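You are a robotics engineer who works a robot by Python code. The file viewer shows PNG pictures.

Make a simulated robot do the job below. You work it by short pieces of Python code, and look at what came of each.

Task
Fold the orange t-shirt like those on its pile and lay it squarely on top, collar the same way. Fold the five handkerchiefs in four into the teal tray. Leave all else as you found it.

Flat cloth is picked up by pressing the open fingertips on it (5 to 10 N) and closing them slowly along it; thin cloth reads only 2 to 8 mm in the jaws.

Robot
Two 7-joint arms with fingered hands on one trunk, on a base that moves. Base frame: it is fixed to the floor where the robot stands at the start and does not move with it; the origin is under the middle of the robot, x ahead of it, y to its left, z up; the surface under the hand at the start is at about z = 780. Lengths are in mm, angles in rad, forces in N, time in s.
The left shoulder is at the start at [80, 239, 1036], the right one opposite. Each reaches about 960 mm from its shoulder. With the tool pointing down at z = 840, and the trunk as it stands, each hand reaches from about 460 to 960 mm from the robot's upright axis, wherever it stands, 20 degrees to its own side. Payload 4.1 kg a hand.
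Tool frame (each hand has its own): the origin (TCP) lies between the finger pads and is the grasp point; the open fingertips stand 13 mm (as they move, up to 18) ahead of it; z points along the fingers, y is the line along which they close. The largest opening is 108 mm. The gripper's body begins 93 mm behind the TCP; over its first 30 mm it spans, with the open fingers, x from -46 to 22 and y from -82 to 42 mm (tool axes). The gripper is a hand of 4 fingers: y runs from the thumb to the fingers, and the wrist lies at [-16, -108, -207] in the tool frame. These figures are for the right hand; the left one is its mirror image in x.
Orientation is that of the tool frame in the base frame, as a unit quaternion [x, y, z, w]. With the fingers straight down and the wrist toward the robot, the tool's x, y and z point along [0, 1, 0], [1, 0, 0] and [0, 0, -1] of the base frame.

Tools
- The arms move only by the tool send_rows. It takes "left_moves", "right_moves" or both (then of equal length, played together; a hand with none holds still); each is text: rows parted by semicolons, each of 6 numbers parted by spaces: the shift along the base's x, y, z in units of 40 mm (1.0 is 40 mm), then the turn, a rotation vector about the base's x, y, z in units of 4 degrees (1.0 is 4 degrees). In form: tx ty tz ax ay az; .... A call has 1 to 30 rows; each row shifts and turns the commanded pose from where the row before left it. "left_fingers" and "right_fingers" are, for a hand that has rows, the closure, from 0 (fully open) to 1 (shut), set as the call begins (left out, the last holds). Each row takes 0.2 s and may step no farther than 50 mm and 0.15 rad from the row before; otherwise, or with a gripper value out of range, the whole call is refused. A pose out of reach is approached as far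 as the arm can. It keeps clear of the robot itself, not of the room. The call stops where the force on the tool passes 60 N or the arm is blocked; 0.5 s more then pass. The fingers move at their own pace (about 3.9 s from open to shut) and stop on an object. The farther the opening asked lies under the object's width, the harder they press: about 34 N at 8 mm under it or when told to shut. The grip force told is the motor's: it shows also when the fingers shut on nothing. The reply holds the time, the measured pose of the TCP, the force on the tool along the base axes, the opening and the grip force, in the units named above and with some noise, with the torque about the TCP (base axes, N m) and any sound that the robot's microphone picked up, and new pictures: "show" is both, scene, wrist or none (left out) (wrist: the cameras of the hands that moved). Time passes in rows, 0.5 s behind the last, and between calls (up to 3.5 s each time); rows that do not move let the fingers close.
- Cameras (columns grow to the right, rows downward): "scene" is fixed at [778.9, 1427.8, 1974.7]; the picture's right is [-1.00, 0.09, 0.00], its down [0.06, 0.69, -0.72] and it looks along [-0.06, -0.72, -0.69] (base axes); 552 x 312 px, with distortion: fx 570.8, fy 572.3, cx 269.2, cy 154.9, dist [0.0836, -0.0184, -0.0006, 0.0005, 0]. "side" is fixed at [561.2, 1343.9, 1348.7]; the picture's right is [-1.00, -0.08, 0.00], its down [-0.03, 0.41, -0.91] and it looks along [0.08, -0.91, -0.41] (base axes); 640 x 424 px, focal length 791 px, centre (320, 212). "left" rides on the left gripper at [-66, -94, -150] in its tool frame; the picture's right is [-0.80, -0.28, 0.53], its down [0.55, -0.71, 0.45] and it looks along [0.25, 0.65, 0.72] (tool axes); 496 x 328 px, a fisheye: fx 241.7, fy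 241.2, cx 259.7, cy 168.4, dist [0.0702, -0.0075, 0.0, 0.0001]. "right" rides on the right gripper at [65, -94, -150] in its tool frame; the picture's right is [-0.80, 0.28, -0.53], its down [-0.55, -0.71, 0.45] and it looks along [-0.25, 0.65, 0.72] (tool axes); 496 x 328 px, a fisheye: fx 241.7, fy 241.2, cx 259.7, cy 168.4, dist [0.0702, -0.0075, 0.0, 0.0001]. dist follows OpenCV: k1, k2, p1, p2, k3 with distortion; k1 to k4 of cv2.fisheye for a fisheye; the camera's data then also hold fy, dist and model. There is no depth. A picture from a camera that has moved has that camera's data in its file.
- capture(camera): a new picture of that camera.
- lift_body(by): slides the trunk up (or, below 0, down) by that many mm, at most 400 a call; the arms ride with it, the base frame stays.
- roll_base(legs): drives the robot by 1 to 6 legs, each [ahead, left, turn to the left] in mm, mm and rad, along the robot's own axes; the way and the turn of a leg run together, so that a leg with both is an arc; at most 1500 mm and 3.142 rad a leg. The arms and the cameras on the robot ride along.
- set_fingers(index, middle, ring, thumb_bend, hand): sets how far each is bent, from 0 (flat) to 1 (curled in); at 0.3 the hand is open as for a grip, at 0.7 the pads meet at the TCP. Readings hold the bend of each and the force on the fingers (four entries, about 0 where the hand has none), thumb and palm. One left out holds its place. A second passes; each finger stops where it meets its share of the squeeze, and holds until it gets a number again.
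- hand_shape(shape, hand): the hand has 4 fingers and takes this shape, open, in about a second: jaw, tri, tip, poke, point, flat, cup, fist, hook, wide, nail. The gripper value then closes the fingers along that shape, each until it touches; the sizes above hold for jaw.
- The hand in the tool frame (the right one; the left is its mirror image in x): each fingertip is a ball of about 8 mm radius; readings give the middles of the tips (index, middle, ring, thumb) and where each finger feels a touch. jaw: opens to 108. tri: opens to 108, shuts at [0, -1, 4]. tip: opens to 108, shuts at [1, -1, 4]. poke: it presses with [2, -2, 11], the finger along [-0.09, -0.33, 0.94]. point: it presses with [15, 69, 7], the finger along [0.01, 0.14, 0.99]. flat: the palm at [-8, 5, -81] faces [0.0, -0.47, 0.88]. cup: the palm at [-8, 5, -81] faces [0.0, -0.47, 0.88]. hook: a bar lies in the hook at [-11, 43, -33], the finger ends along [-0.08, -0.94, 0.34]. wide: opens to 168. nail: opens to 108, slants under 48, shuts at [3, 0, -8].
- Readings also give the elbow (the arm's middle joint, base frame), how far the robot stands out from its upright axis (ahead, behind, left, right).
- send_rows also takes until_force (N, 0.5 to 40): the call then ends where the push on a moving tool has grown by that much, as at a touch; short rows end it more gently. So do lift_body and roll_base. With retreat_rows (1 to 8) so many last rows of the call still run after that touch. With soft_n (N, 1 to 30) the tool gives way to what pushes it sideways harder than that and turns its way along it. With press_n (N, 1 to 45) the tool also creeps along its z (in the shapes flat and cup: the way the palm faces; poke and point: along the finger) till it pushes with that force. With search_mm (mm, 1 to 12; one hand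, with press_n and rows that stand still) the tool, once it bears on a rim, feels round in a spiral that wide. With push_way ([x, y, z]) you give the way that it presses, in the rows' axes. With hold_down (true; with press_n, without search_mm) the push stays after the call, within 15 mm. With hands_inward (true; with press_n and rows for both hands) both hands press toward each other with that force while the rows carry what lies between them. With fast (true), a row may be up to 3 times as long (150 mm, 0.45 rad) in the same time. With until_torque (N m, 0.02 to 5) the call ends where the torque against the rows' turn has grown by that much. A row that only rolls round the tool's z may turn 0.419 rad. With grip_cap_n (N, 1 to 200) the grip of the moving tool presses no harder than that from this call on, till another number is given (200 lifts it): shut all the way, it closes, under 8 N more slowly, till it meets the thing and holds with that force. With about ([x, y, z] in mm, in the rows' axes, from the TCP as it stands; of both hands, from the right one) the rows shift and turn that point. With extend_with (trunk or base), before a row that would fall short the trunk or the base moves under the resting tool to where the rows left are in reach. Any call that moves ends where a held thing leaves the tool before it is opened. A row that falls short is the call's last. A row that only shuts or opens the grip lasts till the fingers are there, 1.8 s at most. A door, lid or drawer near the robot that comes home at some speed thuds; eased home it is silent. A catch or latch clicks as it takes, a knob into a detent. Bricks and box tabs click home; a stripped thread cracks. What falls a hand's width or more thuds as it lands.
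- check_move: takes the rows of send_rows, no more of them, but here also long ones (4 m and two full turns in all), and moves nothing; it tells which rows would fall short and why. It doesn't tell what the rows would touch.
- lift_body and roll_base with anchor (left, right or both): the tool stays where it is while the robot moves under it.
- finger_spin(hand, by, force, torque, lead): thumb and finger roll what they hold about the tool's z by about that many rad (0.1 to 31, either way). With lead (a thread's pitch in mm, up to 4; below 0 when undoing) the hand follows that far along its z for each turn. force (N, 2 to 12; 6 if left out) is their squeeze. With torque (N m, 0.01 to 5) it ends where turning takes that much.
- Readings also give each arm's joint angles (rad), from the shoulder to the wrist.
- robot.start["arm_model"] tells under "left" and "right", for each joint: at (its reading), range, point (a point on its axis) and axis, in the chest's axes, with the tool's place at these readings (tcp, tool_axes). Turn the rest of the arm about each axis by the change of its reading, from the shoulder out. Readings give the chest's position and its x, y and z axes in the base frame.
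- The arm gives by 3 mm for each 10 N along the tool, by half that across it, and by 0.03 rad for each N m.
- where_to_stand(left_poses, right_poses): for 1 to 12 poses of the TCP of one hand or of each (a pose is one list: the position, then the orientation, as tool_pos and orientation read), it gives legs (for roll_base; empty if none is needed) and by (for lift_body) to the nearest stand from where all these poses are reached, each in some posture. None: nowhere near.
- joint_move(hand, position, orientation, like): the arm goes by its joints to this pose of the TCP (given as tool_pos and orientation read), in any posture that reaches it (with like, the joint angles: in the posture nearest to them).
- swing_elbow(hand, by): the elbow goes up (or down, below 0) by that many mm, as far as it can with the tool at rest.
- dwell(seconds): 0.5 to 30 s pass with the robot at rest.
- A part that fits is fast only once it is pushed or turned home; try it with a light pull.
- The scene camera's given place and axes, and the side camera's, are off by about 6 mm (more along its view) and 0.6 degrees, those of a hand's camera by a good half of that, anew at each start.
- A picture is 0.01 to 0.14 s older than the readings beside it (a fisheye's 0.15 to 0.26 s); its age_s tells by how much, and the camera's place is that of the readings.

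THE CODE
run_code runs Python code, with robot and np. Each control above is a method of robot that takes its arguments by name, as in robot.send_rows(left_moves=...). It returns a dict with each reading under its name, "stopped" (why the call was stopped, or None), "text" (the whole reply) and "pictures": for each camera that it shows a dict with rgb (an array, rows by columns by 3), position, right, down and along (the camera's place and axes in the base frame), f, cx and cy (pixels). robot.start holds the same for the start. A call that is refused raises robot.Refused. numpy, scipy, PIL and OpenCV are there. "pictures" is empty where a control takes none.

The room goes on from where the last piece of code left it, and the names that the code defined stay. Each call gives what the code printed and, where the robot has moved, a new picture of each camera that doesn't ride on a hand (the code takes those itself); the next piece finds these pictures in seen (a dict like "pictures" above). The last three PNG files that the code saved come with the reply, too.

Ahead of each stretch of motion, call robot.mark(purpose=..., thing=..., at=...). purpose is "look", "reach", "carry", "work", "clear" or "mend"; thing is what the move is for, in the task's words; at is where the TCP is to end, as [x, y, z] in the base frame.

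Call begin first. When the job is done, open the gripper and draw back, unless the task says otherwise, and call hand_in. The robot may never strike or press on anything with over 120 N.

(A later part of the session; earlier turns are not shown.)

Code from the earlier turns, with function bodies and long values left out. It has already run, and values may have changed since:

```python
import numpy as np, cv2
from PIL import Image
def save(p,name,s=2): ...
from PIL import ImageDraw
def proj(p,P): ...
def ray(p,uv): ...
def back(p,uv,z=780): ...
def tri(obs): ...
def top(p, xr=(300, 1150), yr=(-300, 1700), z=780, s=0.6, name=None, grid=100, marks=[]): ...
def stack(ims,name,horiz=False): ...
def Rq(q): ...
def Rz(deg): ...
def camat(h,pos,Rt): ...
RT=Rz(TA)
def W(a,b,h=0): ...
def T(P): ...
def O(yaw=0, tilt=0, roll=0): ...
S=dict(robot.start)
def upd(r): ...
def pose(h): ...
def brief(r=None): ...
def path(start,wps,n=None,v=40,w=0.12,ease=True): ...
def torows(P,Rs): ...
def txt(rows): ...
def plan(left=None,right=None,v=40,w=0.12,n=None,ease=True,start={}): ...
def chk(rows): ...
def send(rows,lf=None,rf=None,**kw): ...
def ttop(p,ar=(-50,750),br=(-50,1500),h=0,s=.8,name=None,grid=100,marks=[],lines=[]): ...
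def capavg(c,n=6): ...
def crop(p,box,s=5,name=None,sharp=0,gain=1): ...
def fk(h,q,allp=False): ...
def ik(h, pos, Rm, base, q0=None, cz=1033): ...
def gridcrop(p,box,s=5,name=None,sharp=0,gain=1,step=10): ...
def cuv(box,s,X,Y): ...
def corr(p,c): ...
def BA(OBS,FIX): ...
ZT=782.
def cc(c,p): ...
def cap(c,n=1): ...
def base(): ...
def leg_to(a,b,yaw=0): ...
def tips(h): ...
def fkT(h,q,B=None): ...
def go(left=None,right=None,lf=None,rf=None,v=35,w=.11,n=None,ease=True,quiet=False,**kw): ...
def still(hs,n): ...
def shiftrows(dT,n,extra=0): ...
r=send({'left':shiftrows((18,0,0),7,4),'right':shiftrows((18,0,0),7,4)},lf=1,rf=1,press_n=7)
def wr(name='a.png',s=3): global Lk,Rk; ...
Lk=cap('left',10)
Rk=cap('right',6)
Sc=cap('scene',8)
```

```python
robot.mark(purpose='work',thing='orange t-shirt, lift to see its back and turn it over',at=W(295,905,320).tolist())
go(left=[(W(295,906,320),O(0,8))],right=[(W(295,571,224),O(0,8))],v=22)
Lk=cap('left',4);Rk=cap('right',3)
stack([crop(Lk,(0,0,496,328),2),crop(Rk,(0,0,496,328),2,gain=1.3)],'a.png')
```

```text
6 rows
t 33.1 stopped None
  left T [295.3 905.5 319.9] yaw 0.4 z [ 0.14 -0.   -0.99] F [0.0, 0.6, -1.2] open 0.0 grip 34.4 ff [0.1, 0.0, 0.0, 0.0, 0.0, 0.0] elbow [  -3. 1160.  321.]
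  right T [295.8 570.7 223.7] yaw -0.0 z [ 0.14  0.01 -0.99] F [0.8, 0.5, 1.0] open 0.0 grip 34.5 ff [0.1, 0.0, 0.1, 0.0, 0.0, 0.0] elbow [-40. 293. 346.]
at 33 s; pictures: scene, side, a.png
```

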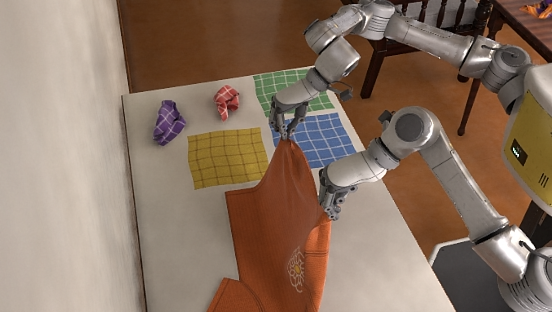

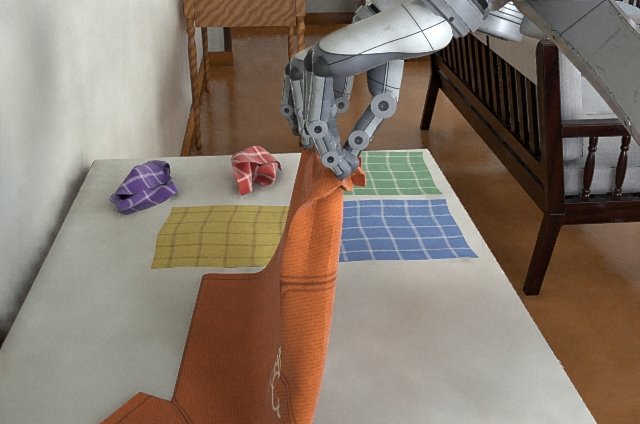

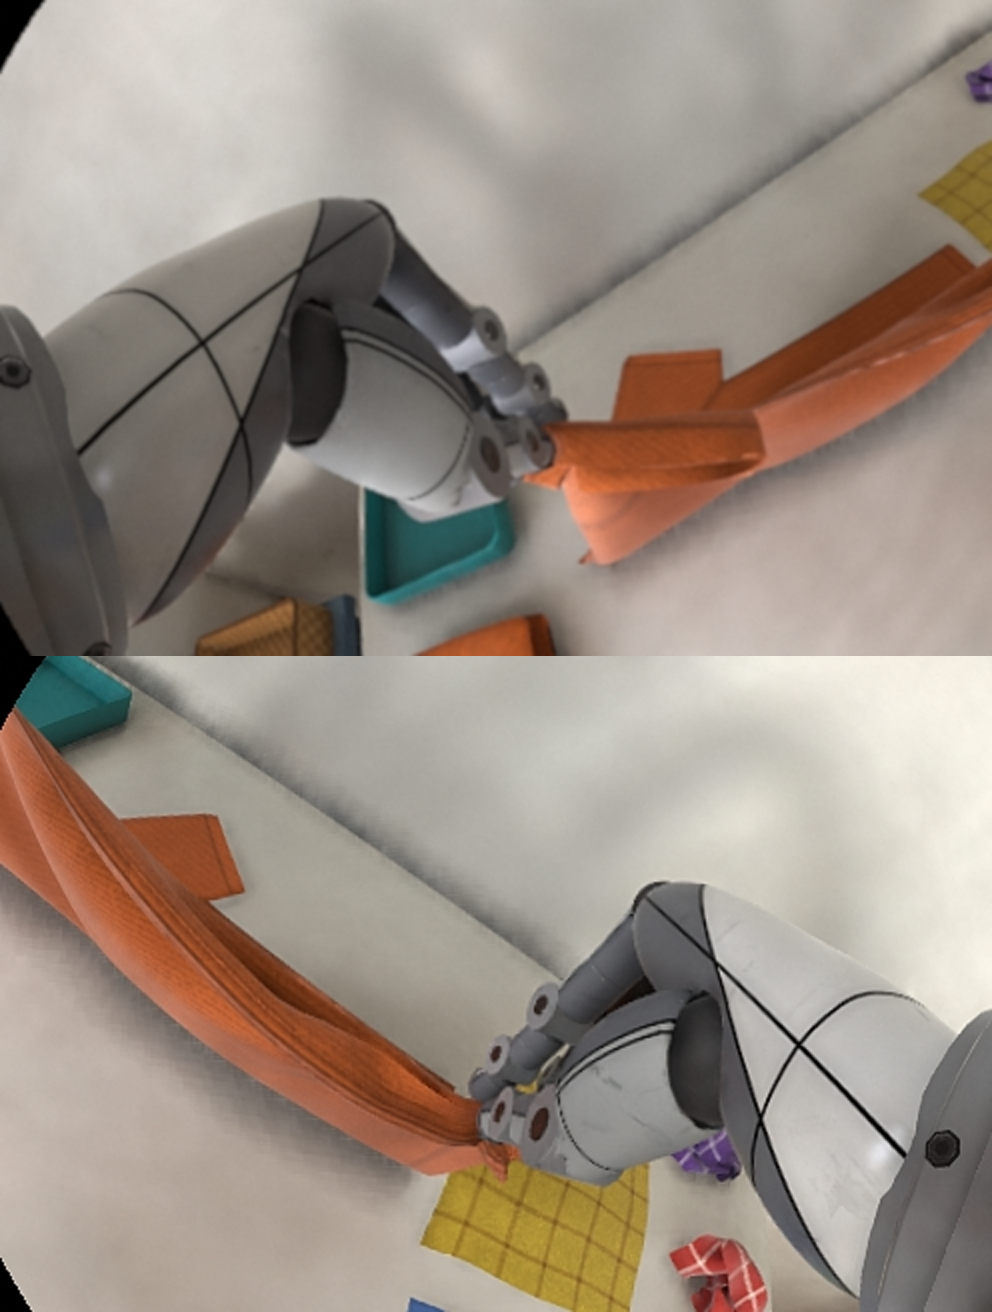

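```python
Sc=cap('scene',4); Sd=cap('side',4)
X,e=tri([(Sc,(296,269)),(Sd,(276,381))]); print(T(X).round(),e)
t=T(X); ring=[W(t[0]-np.sin(u)*10,t[1]+50*np.cos(u),t[2]+50*np.sin(u)) for u in np.linspace(0,2*np.pi,13)]
def overlay(p,pts,s=2,box=None,gain=1):
    box=box or (0,0,p['rgb'].shape[1],p['rgb'].shape[0]); I=crop(p,box,s,gain=gain); D=ImageDraw.Draw(I)
    for P in pts:
        u,v=(proj(p,P)-box[:2]+.5)*s; D.ellipse([u-2,v-2,u+2,v+2],outline=(0,255,255))
    return I
stack([overlay(Lk,ring,4,(240,170,440,310)),overlay(Rk,ring,4,(0,0,150,200),1.3)],'a.png',True)
rows=plan(left=[(W(200,906,430),O(0,15)),(W(70,906,515),O(0,25))],right=[(W(200,571,334),O(0,15)),(W(70,571,419),O(0,25))],v=25); print(chk(rows))
```

```text
[349. 857.  55.] [6.240947065064558, 6.240947065064512]
every row is in reach
left fingertips at the last pose, as now bent (base frame): [[381.0, 641.0, 1294.0], [365.0, 660.0, 1294.0], [370.0, 677.0, 1297.0], [370.0, 648.0, 1293.0]]
right fingertips at the last pose, as now bent (base frame): [[434.0, 331.0, 1198.0], [434.0, 307.0, 1199.0], [434.0, 293.0, 1201.0], [425.0, 320.0, 1195.0]]
at 34 s; pictures: scene, side, a.png
```

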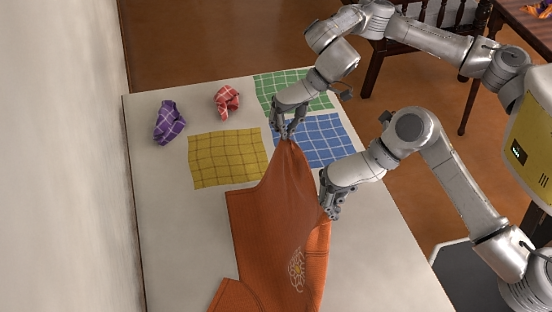

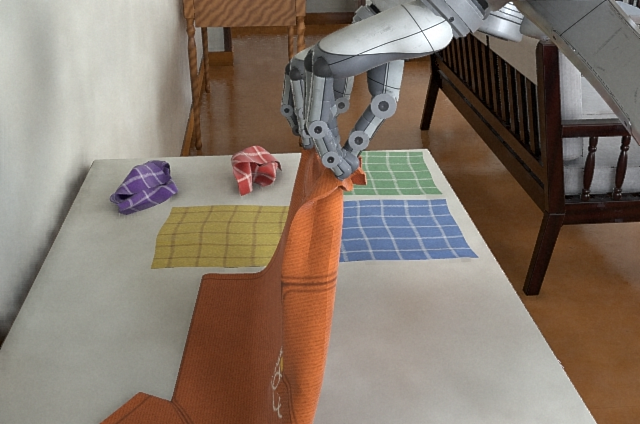

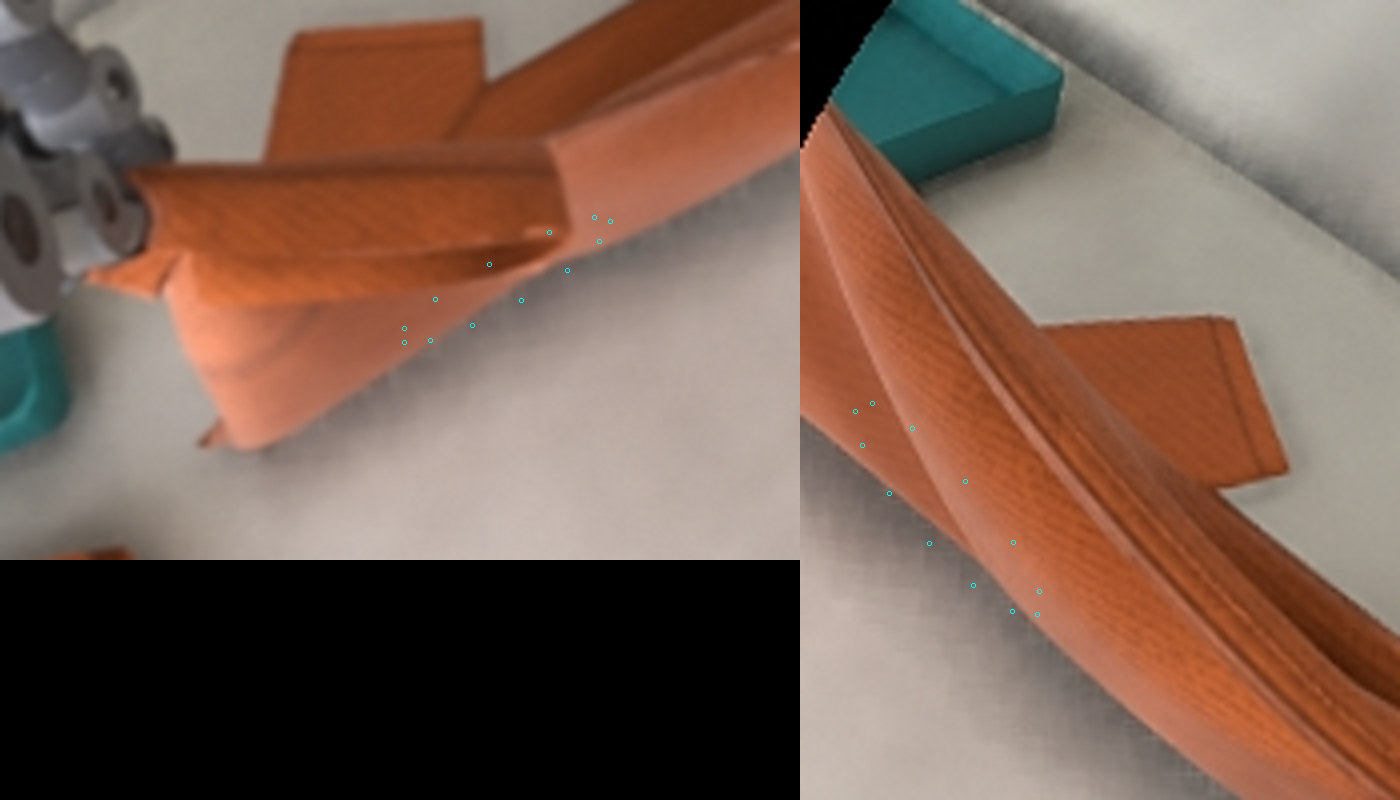

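```python
robot.mark(purpose='work',thing='orange t-shirt, turn it face down',at=W(70,912,520).tolist())
go(left=[(W(200,909,435),O(0,15)),(W(70,912,522),O(0,25))],right=[(W(200,574,339),O(0,15)),(W(70,576,426),O(0,25))],v=25)
print(S['left_joint angles'],S['right_joint angles'])
Lk=cap('left',2);Rk=cap('right',2)
stack([crop(Lk,(0,0,496,328),2),crop(Rk,(0,0,496,328),2,gain=1.3)],'a.png')
```

```text
15 rows
t 37.5 stopped None
  left T [ 70.  912.4 522.2] yaw -0.0 z [ 0.42 -0.   -0.91] F [0.1, -3.3, -1.3] open 0.0 grip 33.8 ff [0.1, 0.0, 0.1, 0.0, 0.1, 0.0] elbow [-137. 1228.  496.]
  right T [ 69.1 576.1 426.8] yaw 0.1 z [ 0.43 -0.01 -0.9 ] F [2.1, 0.0, -2.8] open 0.0 grip 33.5 ff [0.0, 0.1, 0.1, 0.0, 0.1, 0.0] elbow [-138.  250.  456.]
[2.051, 1.223, -0.874, 2.183, 1.429, -1.777, 1.375] [1.883, 1.342, -0.789, 2.068, -1.787, 1.705, -2.016]
at 38 s; pictures: scene, side, a.png
```

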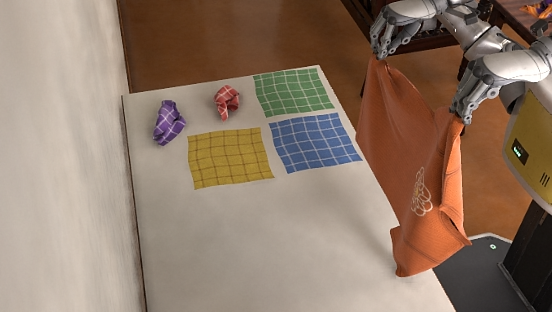

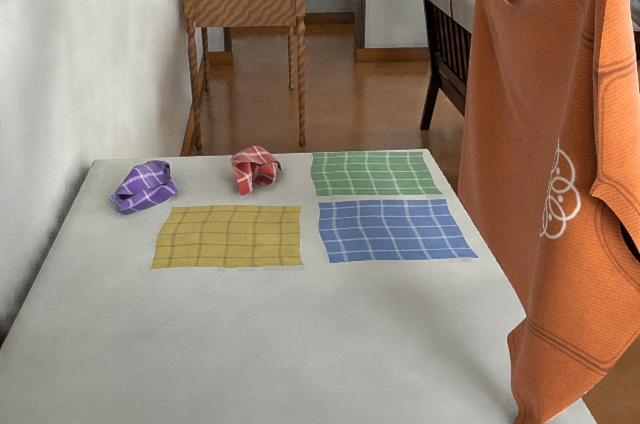

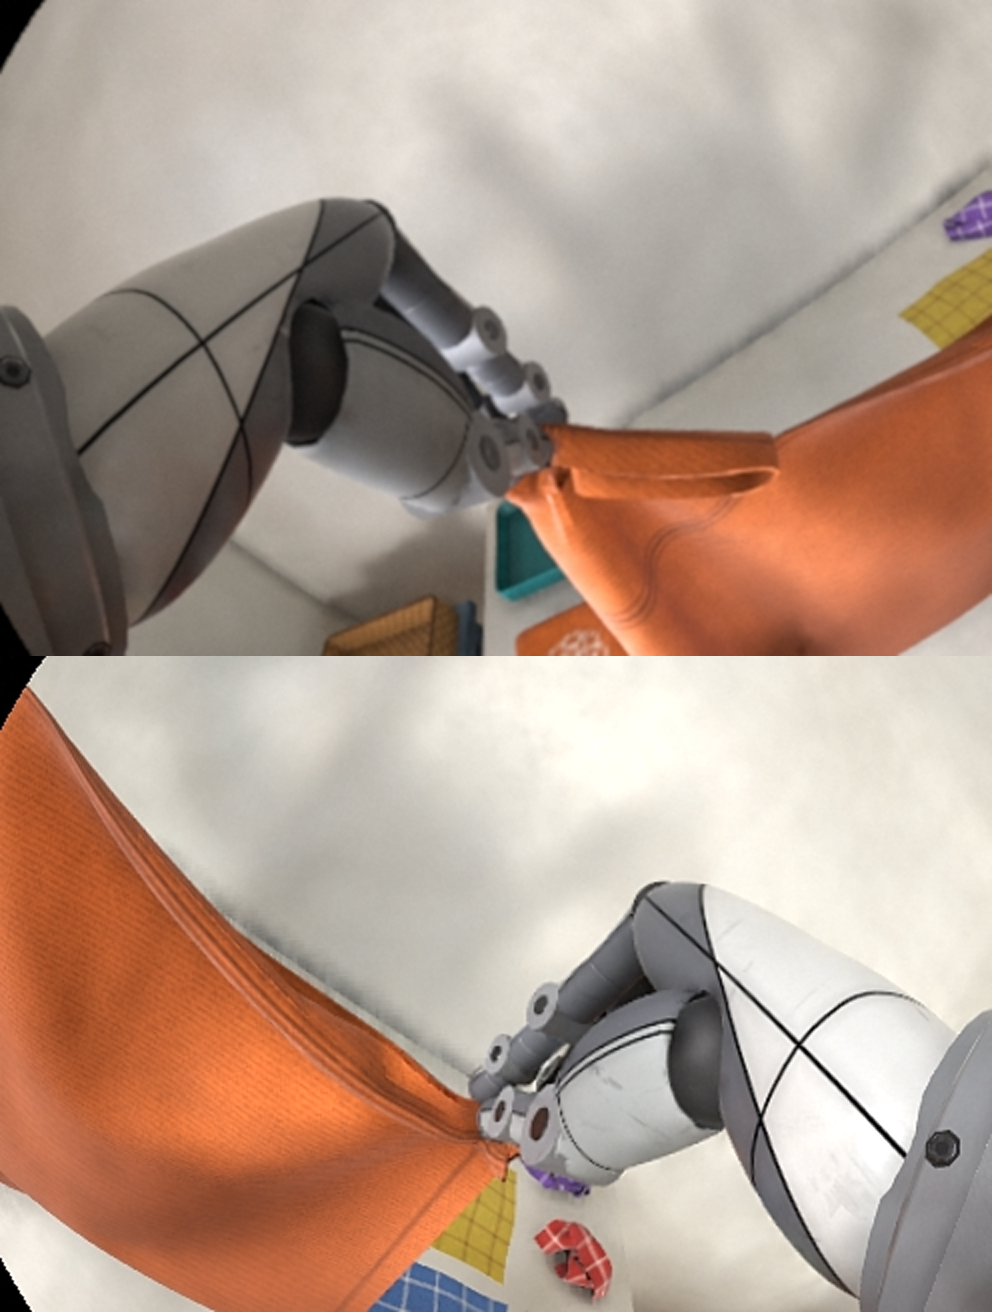

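```python
Sc=cap('scene',6); Sd=cap('side',6)
gridcrop(Sc,(340,40,500,300),4,'a.png',.5,1.2); gridcrop(Sd,(440,0,640,424),2.6,'b.png',.3,1.1)
for a,b in[((390,229),(508,336)),((399,276),(524,428)),((421,193),(552,195))]:
    X,e=tri([(Sc,a),(Sd,b)]); print(T(X).round(),np.round(e,1))
print(T(back(Sc,(399,276),ZT)))
```

```text
[ 81. 798.  53.] [0.6 0.6]
[ 94. 903.   6.] [1.6 1.6]
[ 77. 872. 264.] [3.9 3.9]
[ 93.23479571 899.94621863   0.        ]
at 41 s; pictures: a.png, b.png
```

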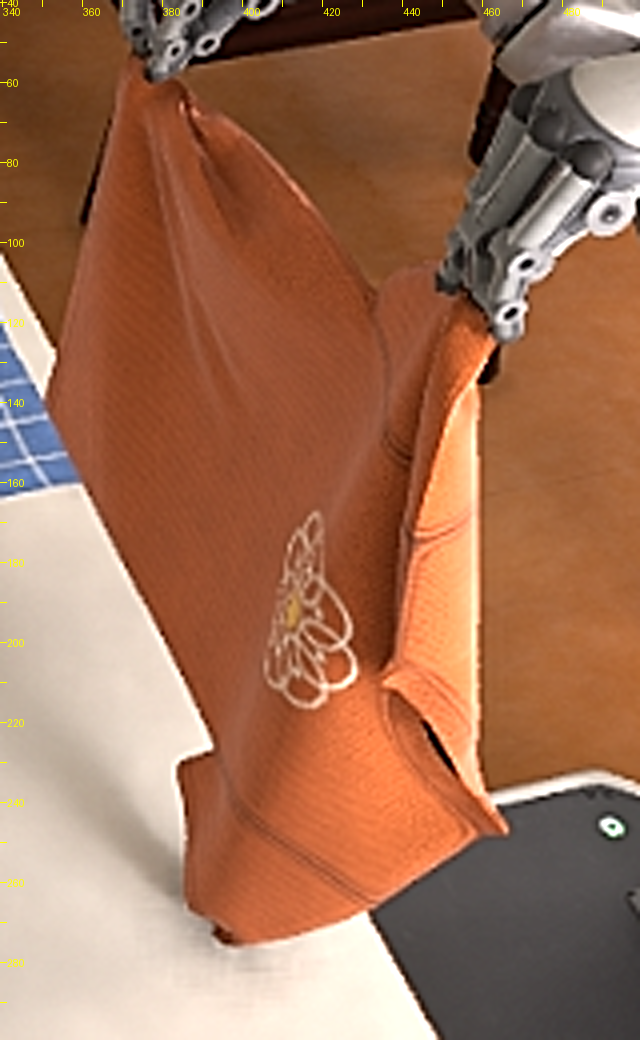

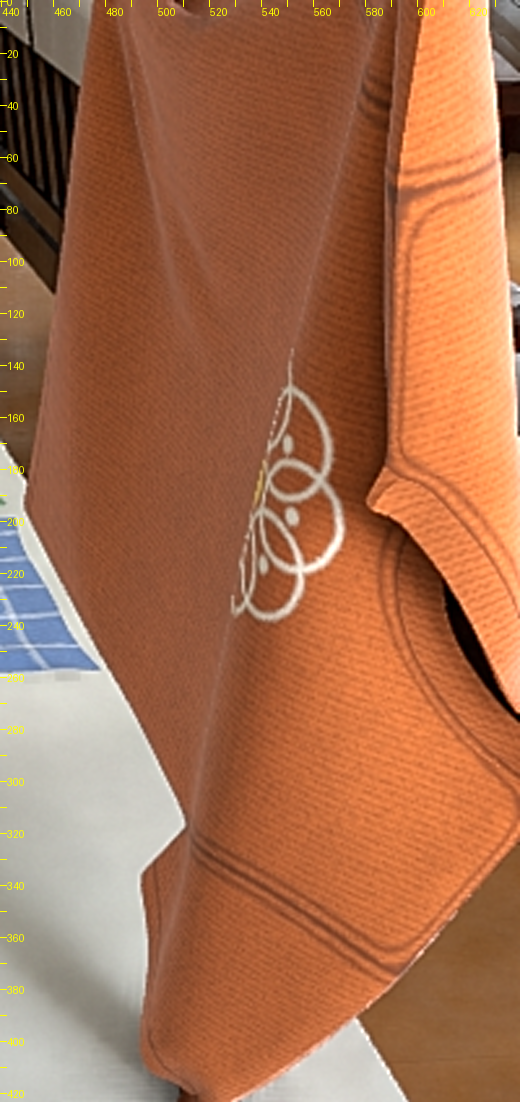

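```python
robot.mark(purpose='work',thing='orange t-shirt, lay it face down',at=W(410,912,225).tolist())
go(left=[(W(135,912,516),O(0,25)),(W(270,912,385),O(0,22)),(W(410,912,228),O(0,18))],right=[(W(135,576,420),O(0,25)),(W(270,576,289),O(0,22)),(W(410,576,132),O(0,18))],v=24)
Lk=cap('left',2);Rk=cap('right',2); Sc=cap('scene',3)
stack([crop(Lk,(0,0,496,328),2),crop(Rk,(0,0,496,328),2,gain=1.3)],'a.png'); ttop(Sc,br=(400,1100),s=1.2,h=2,name='b.png')
```

```text
23 rows
t 46.1 stopped None
  left T [409.6 912.  227.7] yaw -0.2 z [ 0.31  0.   -0.95] F [-0.7, -1.2, -0.5] open 0.0 grip 34.0 ff [0.1, 0.0, 0.0, 0.0, 0.0, 0.0] elbow [  -2. 1161.  319.]
  right T [410.5 576.6 131.3] yaw 0.1 z [ 0.31  0.   -0.95] F [-0.5, -2.2, -0.3] open 0.0 grip 34.3 ff [0.0, 0.0, 0.1, 0.0, 0.0, 0.0] elbow [ -5. 332. 287.]
at 46 s; pictures: scene, side, a.png, b.png
```

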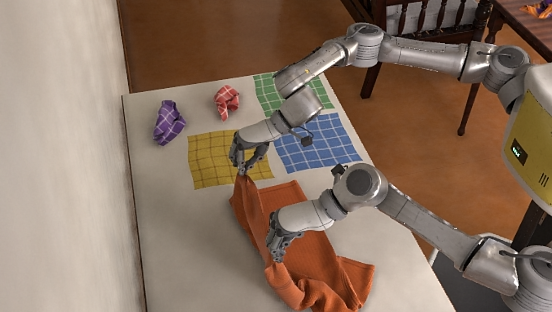

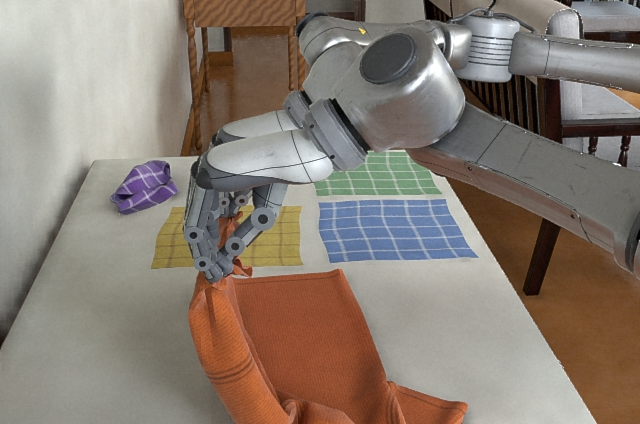

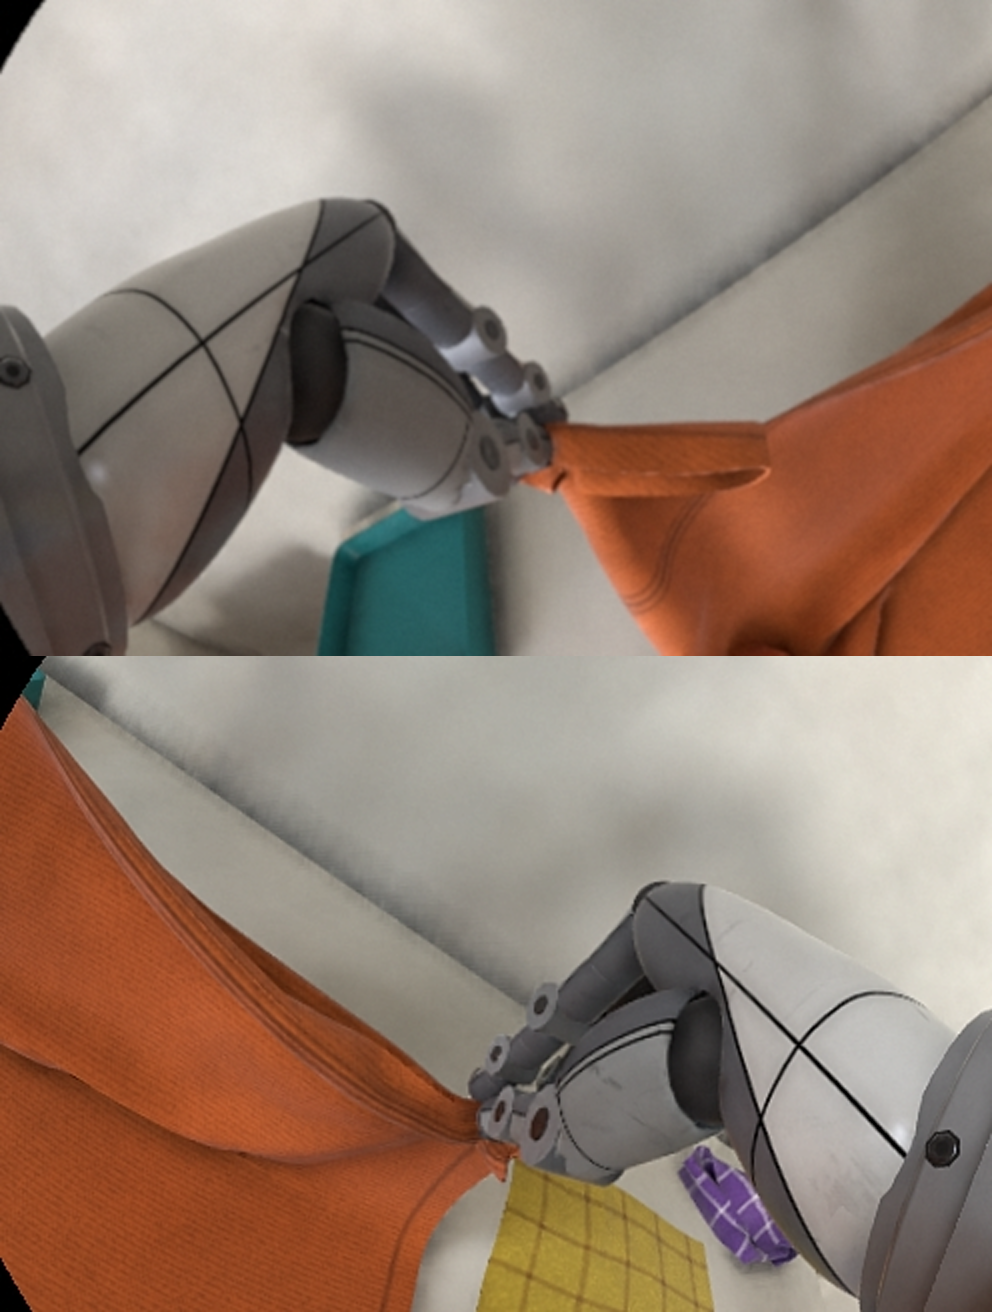

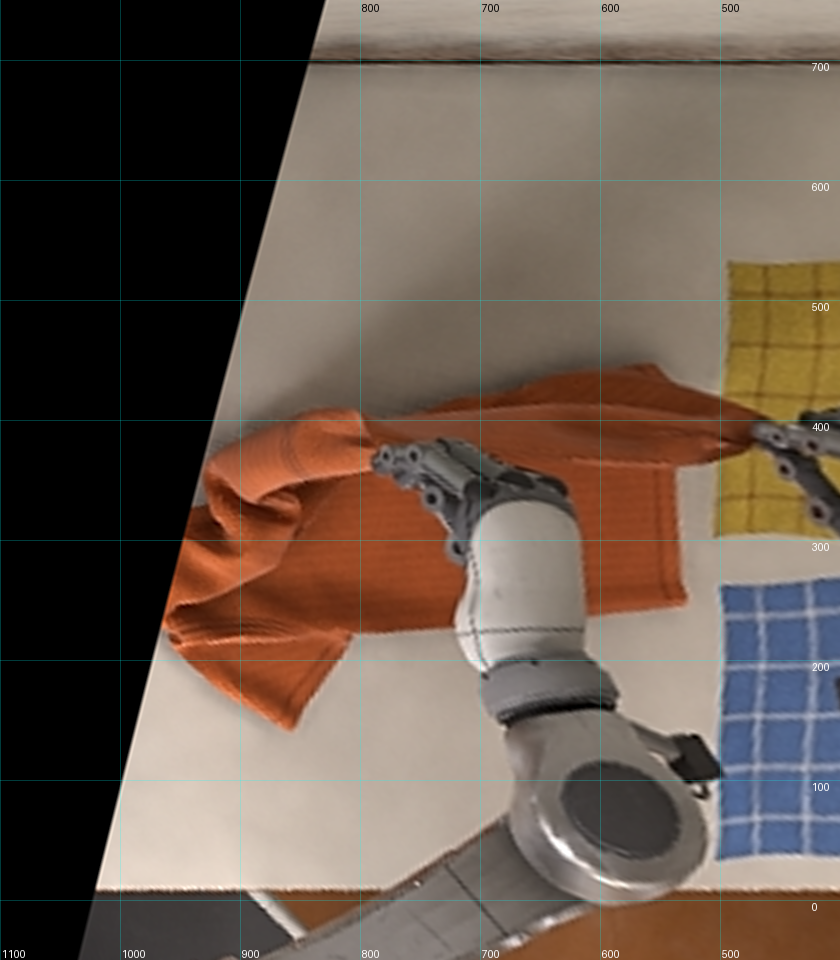

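```python
robot.mark(purpose='work',thing='orange t-shirt, lay it face down to the far fold line',at=W(535,935,140).tolist())
go(left=[(W(535,930,135),O(0,25))],right=[(W(515,585,42),O(0,22))],v=22)
def views(ar=(50,700),br=(480,1100),h=2,s=1.0,raw=True):
    global Lk,Rk,Sc,Sd
    Lk=cap('left',2);Rk=cap('right',2); Sc=cap('scene',3); Sd=cap('side',3)
    if raw: stack([crop(Lk,(0,0,496,328),1.5,gain=1.1),crop(Rk,(0,0,496,328),1.5,gain=1.3)],'a.png',True)
    r1=Image.new('RGB',(1,1)); ims=[ttop(p,ar=ar,br=br,s=s,h=h) for p in(Lk,Rk,Sc,Sd)]
    w,hh=ims[0].size; Oi=Image.new('RGB',(2*w,2*hh))
    for i,im in enumerate(ims): Oi.paste(im,((i%2)*w,(i//2)*hh))
    Oi.save('b.png')
views()
```

```text
9 rows
t 49.2 stopped None
  left T [535.9 930.5 135.8] yaw 0.1 z [ 0.42 -0.   -0.91] F [-1.0, -1.8, -0.4] open 0.0 grip 34.0 ff [0.0, 0.1, 0.0, 0.0, 0.1, 0.0] elbow [  30. 1078.  252.]
  right T [514.8 585.4  41.8] yaw -0.1 z [ 0.37 -0.   -0.93] F [-1.0, -0.5, -1.7] open 0.0 grip 34.1 ff [0.1, 0.0, 0.0, 0.0, 0.1, 0.0] elbow [ 33. 424. 231.]
at 49 s; pictures: scene, side, a.png, b.png
```

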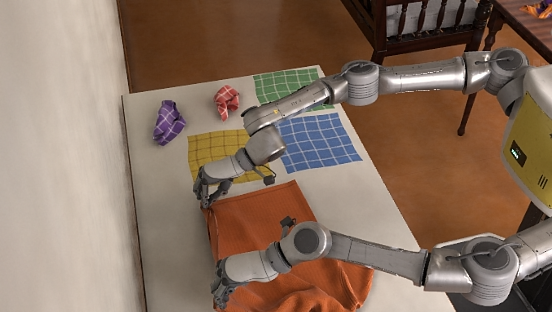

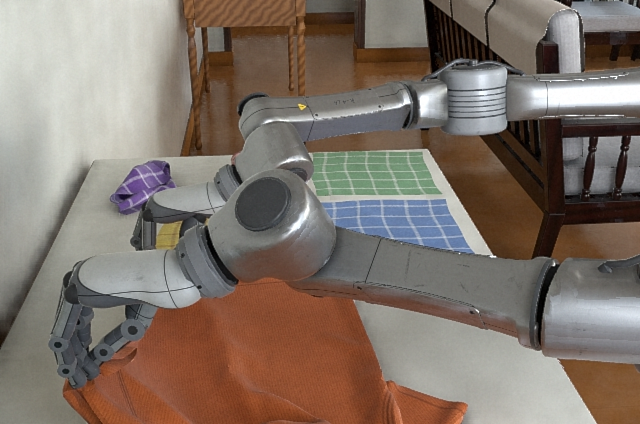

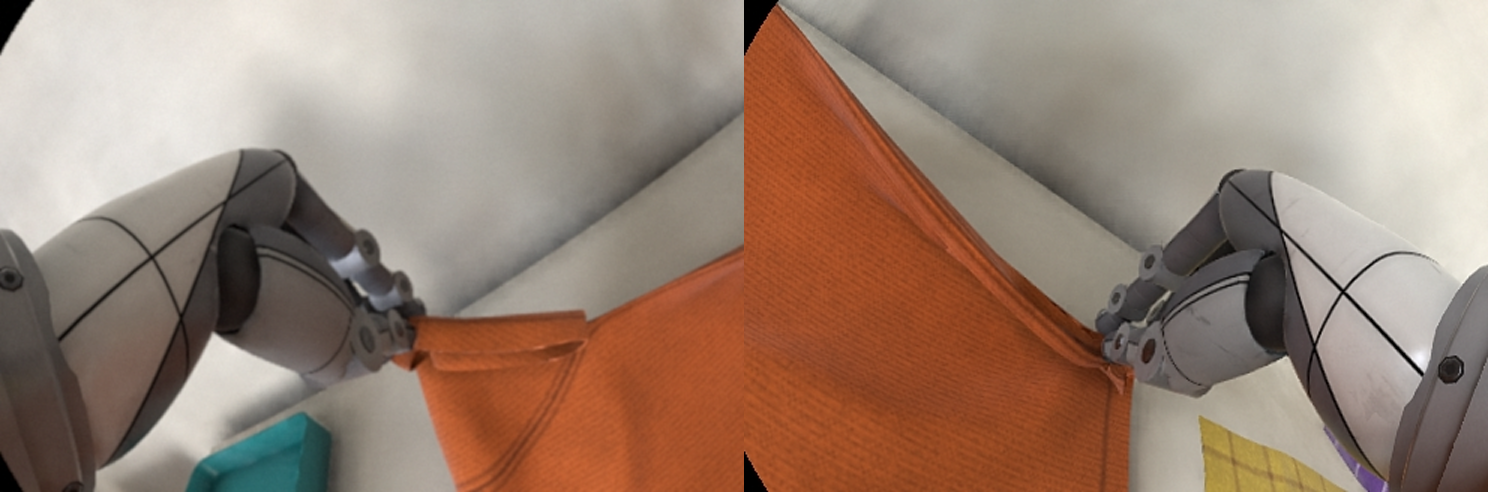

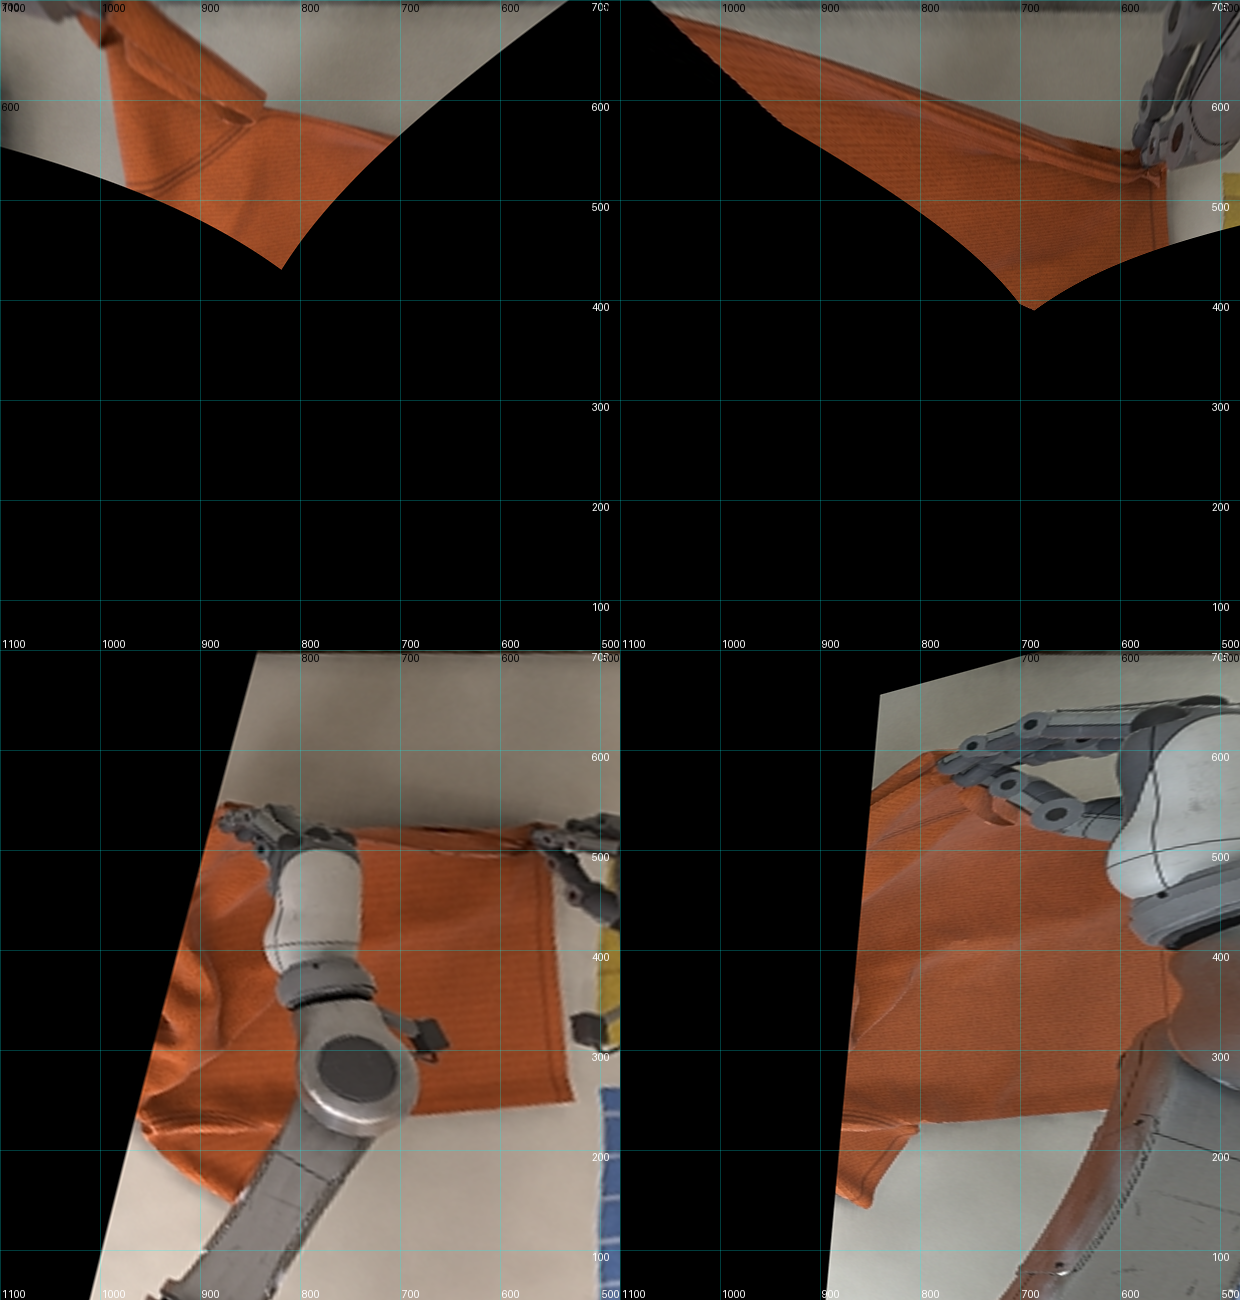

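```python
robot.mark(purpose='work',thing='orange t-shirt, fold far side in',at=W(385,915,22).tolist())
go(left=[(W(490,924,125),O(3,20)),(W(430,918,85),O(4,12)),(W(385,914,24),O(4,4))],right=[(W(516,585,36),O(3,20)),(W(511,584,28),O(4,16)),(W(504,583,21),O(4,13))],v=20)
robot.mark(purpose='clear',thing='orange t-shirt, far side',at=W(360,914,24).tolist())
r=send({'left':shiftrows((-26,-2,-3),8),'right':shiftrows((-26,-2,1),8)},lf=.63,rf=.63); brief(r)
views(); wr('c.png')
```

```text
12 rows
t 52.3 stopped None
  left T [384.6 914.4  23.7] yaw 4.0 z [ 0.07  0.   -1.  ] F [-0.3, 1.7, -0.4] open 0.0 grip 34.2 ff [0.0, 0.0, 0.1, 0.0, 0.0, 0.0] elbow [   2. 1152.  226.]
  right T [504.7 583.3  22.1] yaw 4.0 z [ 0.23  0.02 -0.97] F [2.3, -0.3, 0.1] open 0.0 grip 34.3 ff [0.0, 0.0, 0.0, 0.0, 0.1, 0.1] elbow [ 36. 442. 225.]
t 54.4 stopped None
  left T [358.1 911.6  20.4] yaw 4.0 z [ 0.07  0.01 -1.  ] F [0.8, 0.7, 1.3] open 40.2 grip 0.0 ff [0.1, 0.0, 0.1, 0.0, 0.0, 0.0] elbow [  -5. 1167.  222.]
  right T [477.5 580.4  22.1] yaw 4.0 z [ 0.23  0.02 -0.97] F [1.2, -1.8, -1.5] open 40.8 grip 0.1 ff [0.0, 0.0, 0.0, 0.1, 0.0, 0.0] elbow [ 25. 402. 227.]
at 54 s; pictures: scene, side, a.png, b.png, c.png
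```

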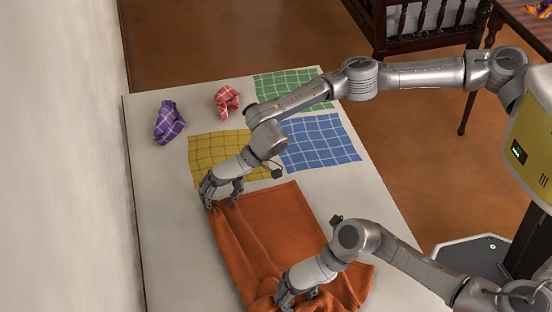

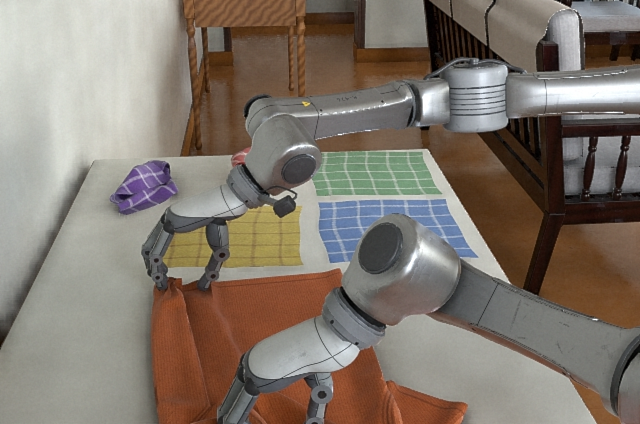

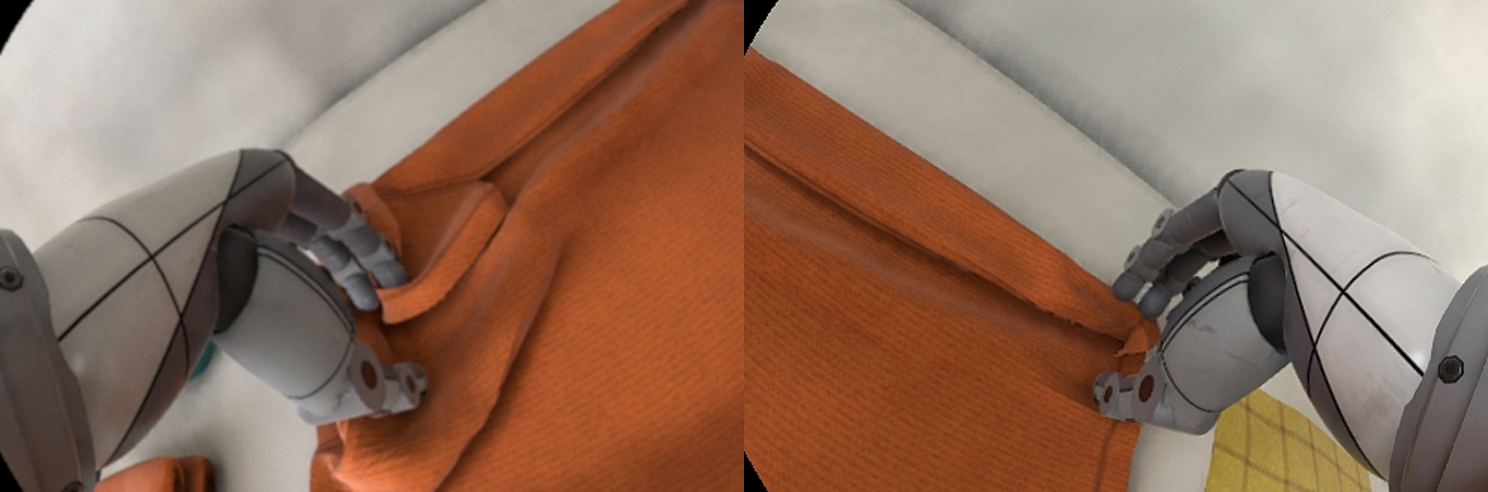

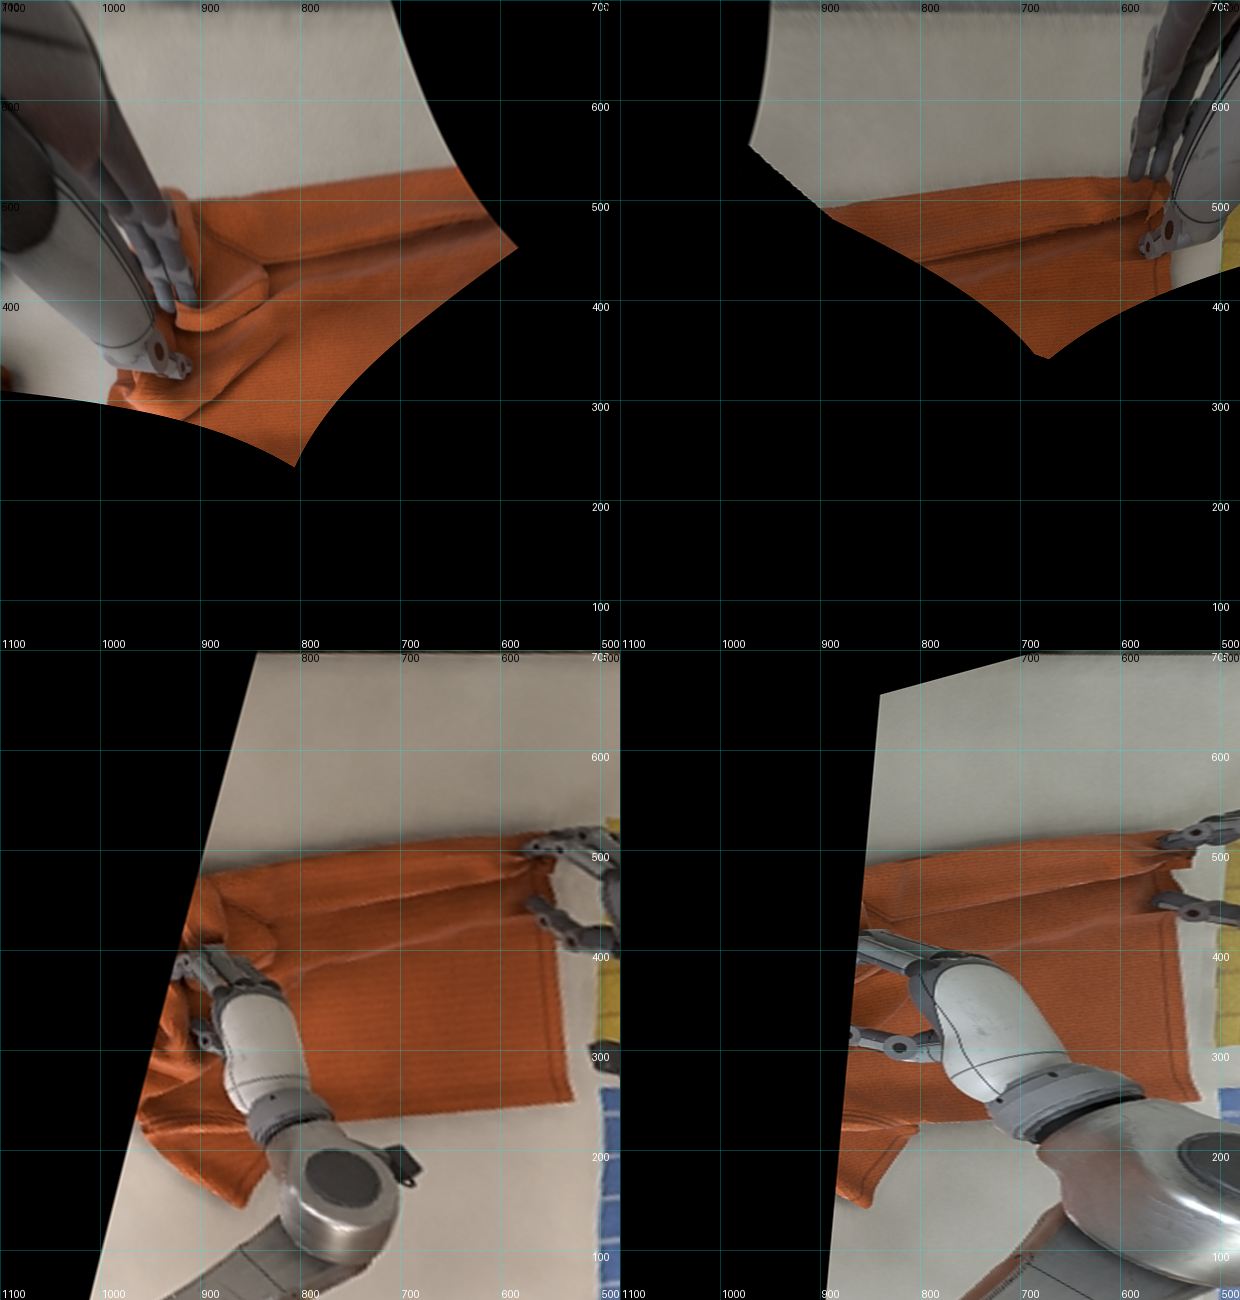

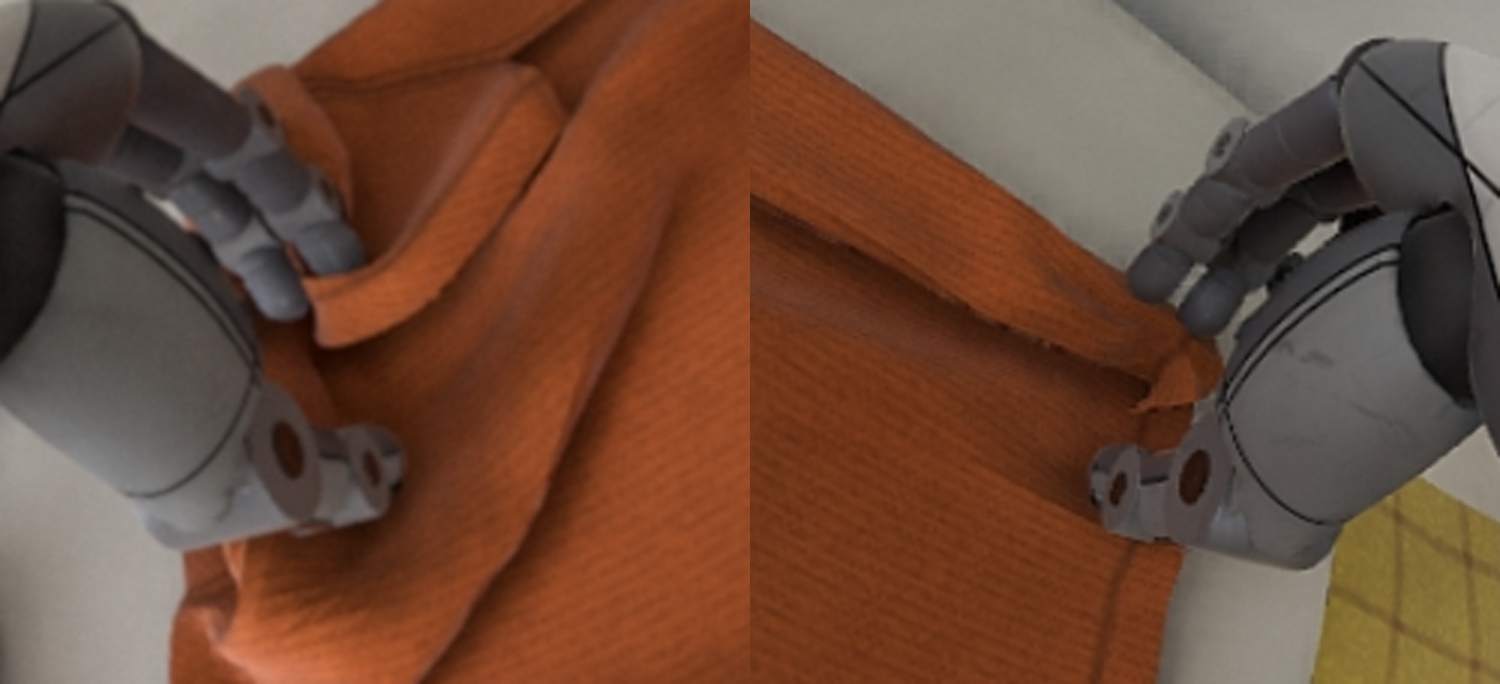

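```python
robot.mark(purpose='clear',thing='orange t-shirt',at=W(250,1040,150).tolist())
go(left=[(W(350,920,80),O(4,3)),(W(250,1040,150),O(10,0))],right=[(W(465,582,70),O(4,10)),(W(300,640,150),O(0,0))],v=30)
views(s=1.0)
stack([crop(Lk,(150,0,496,328),3,gain=1.1,sharp=.4),crop(Rk,(0,0,330,328),3,gain=1.4)],'c.png',True)
```

```text
10 rows
t 57.5 stopped None
  left T [ 249.5 1040.   150.3] yaw 9.8 z [ 0. -0. -1.] F [1.1, -0.7, -0.4] open 40.2 grip 0.1 ff [0.1, 0.0, 0.0, 0.0, 0.1, 0.0] elbow [ -99. 1285.  310.]
  right T [299.9 641.4 150.5] yaw 0.1 z [-0.  0. -1.] F [3.3, -0.9, -2.6] open 40.8 grip 0.1 ff [0.0, 0.0, 0.0, 0.0, 0.0, 0.0] elbow [  3. 350. 319.]
at 57 s; pictures: scene, side, a.png, b.png
```

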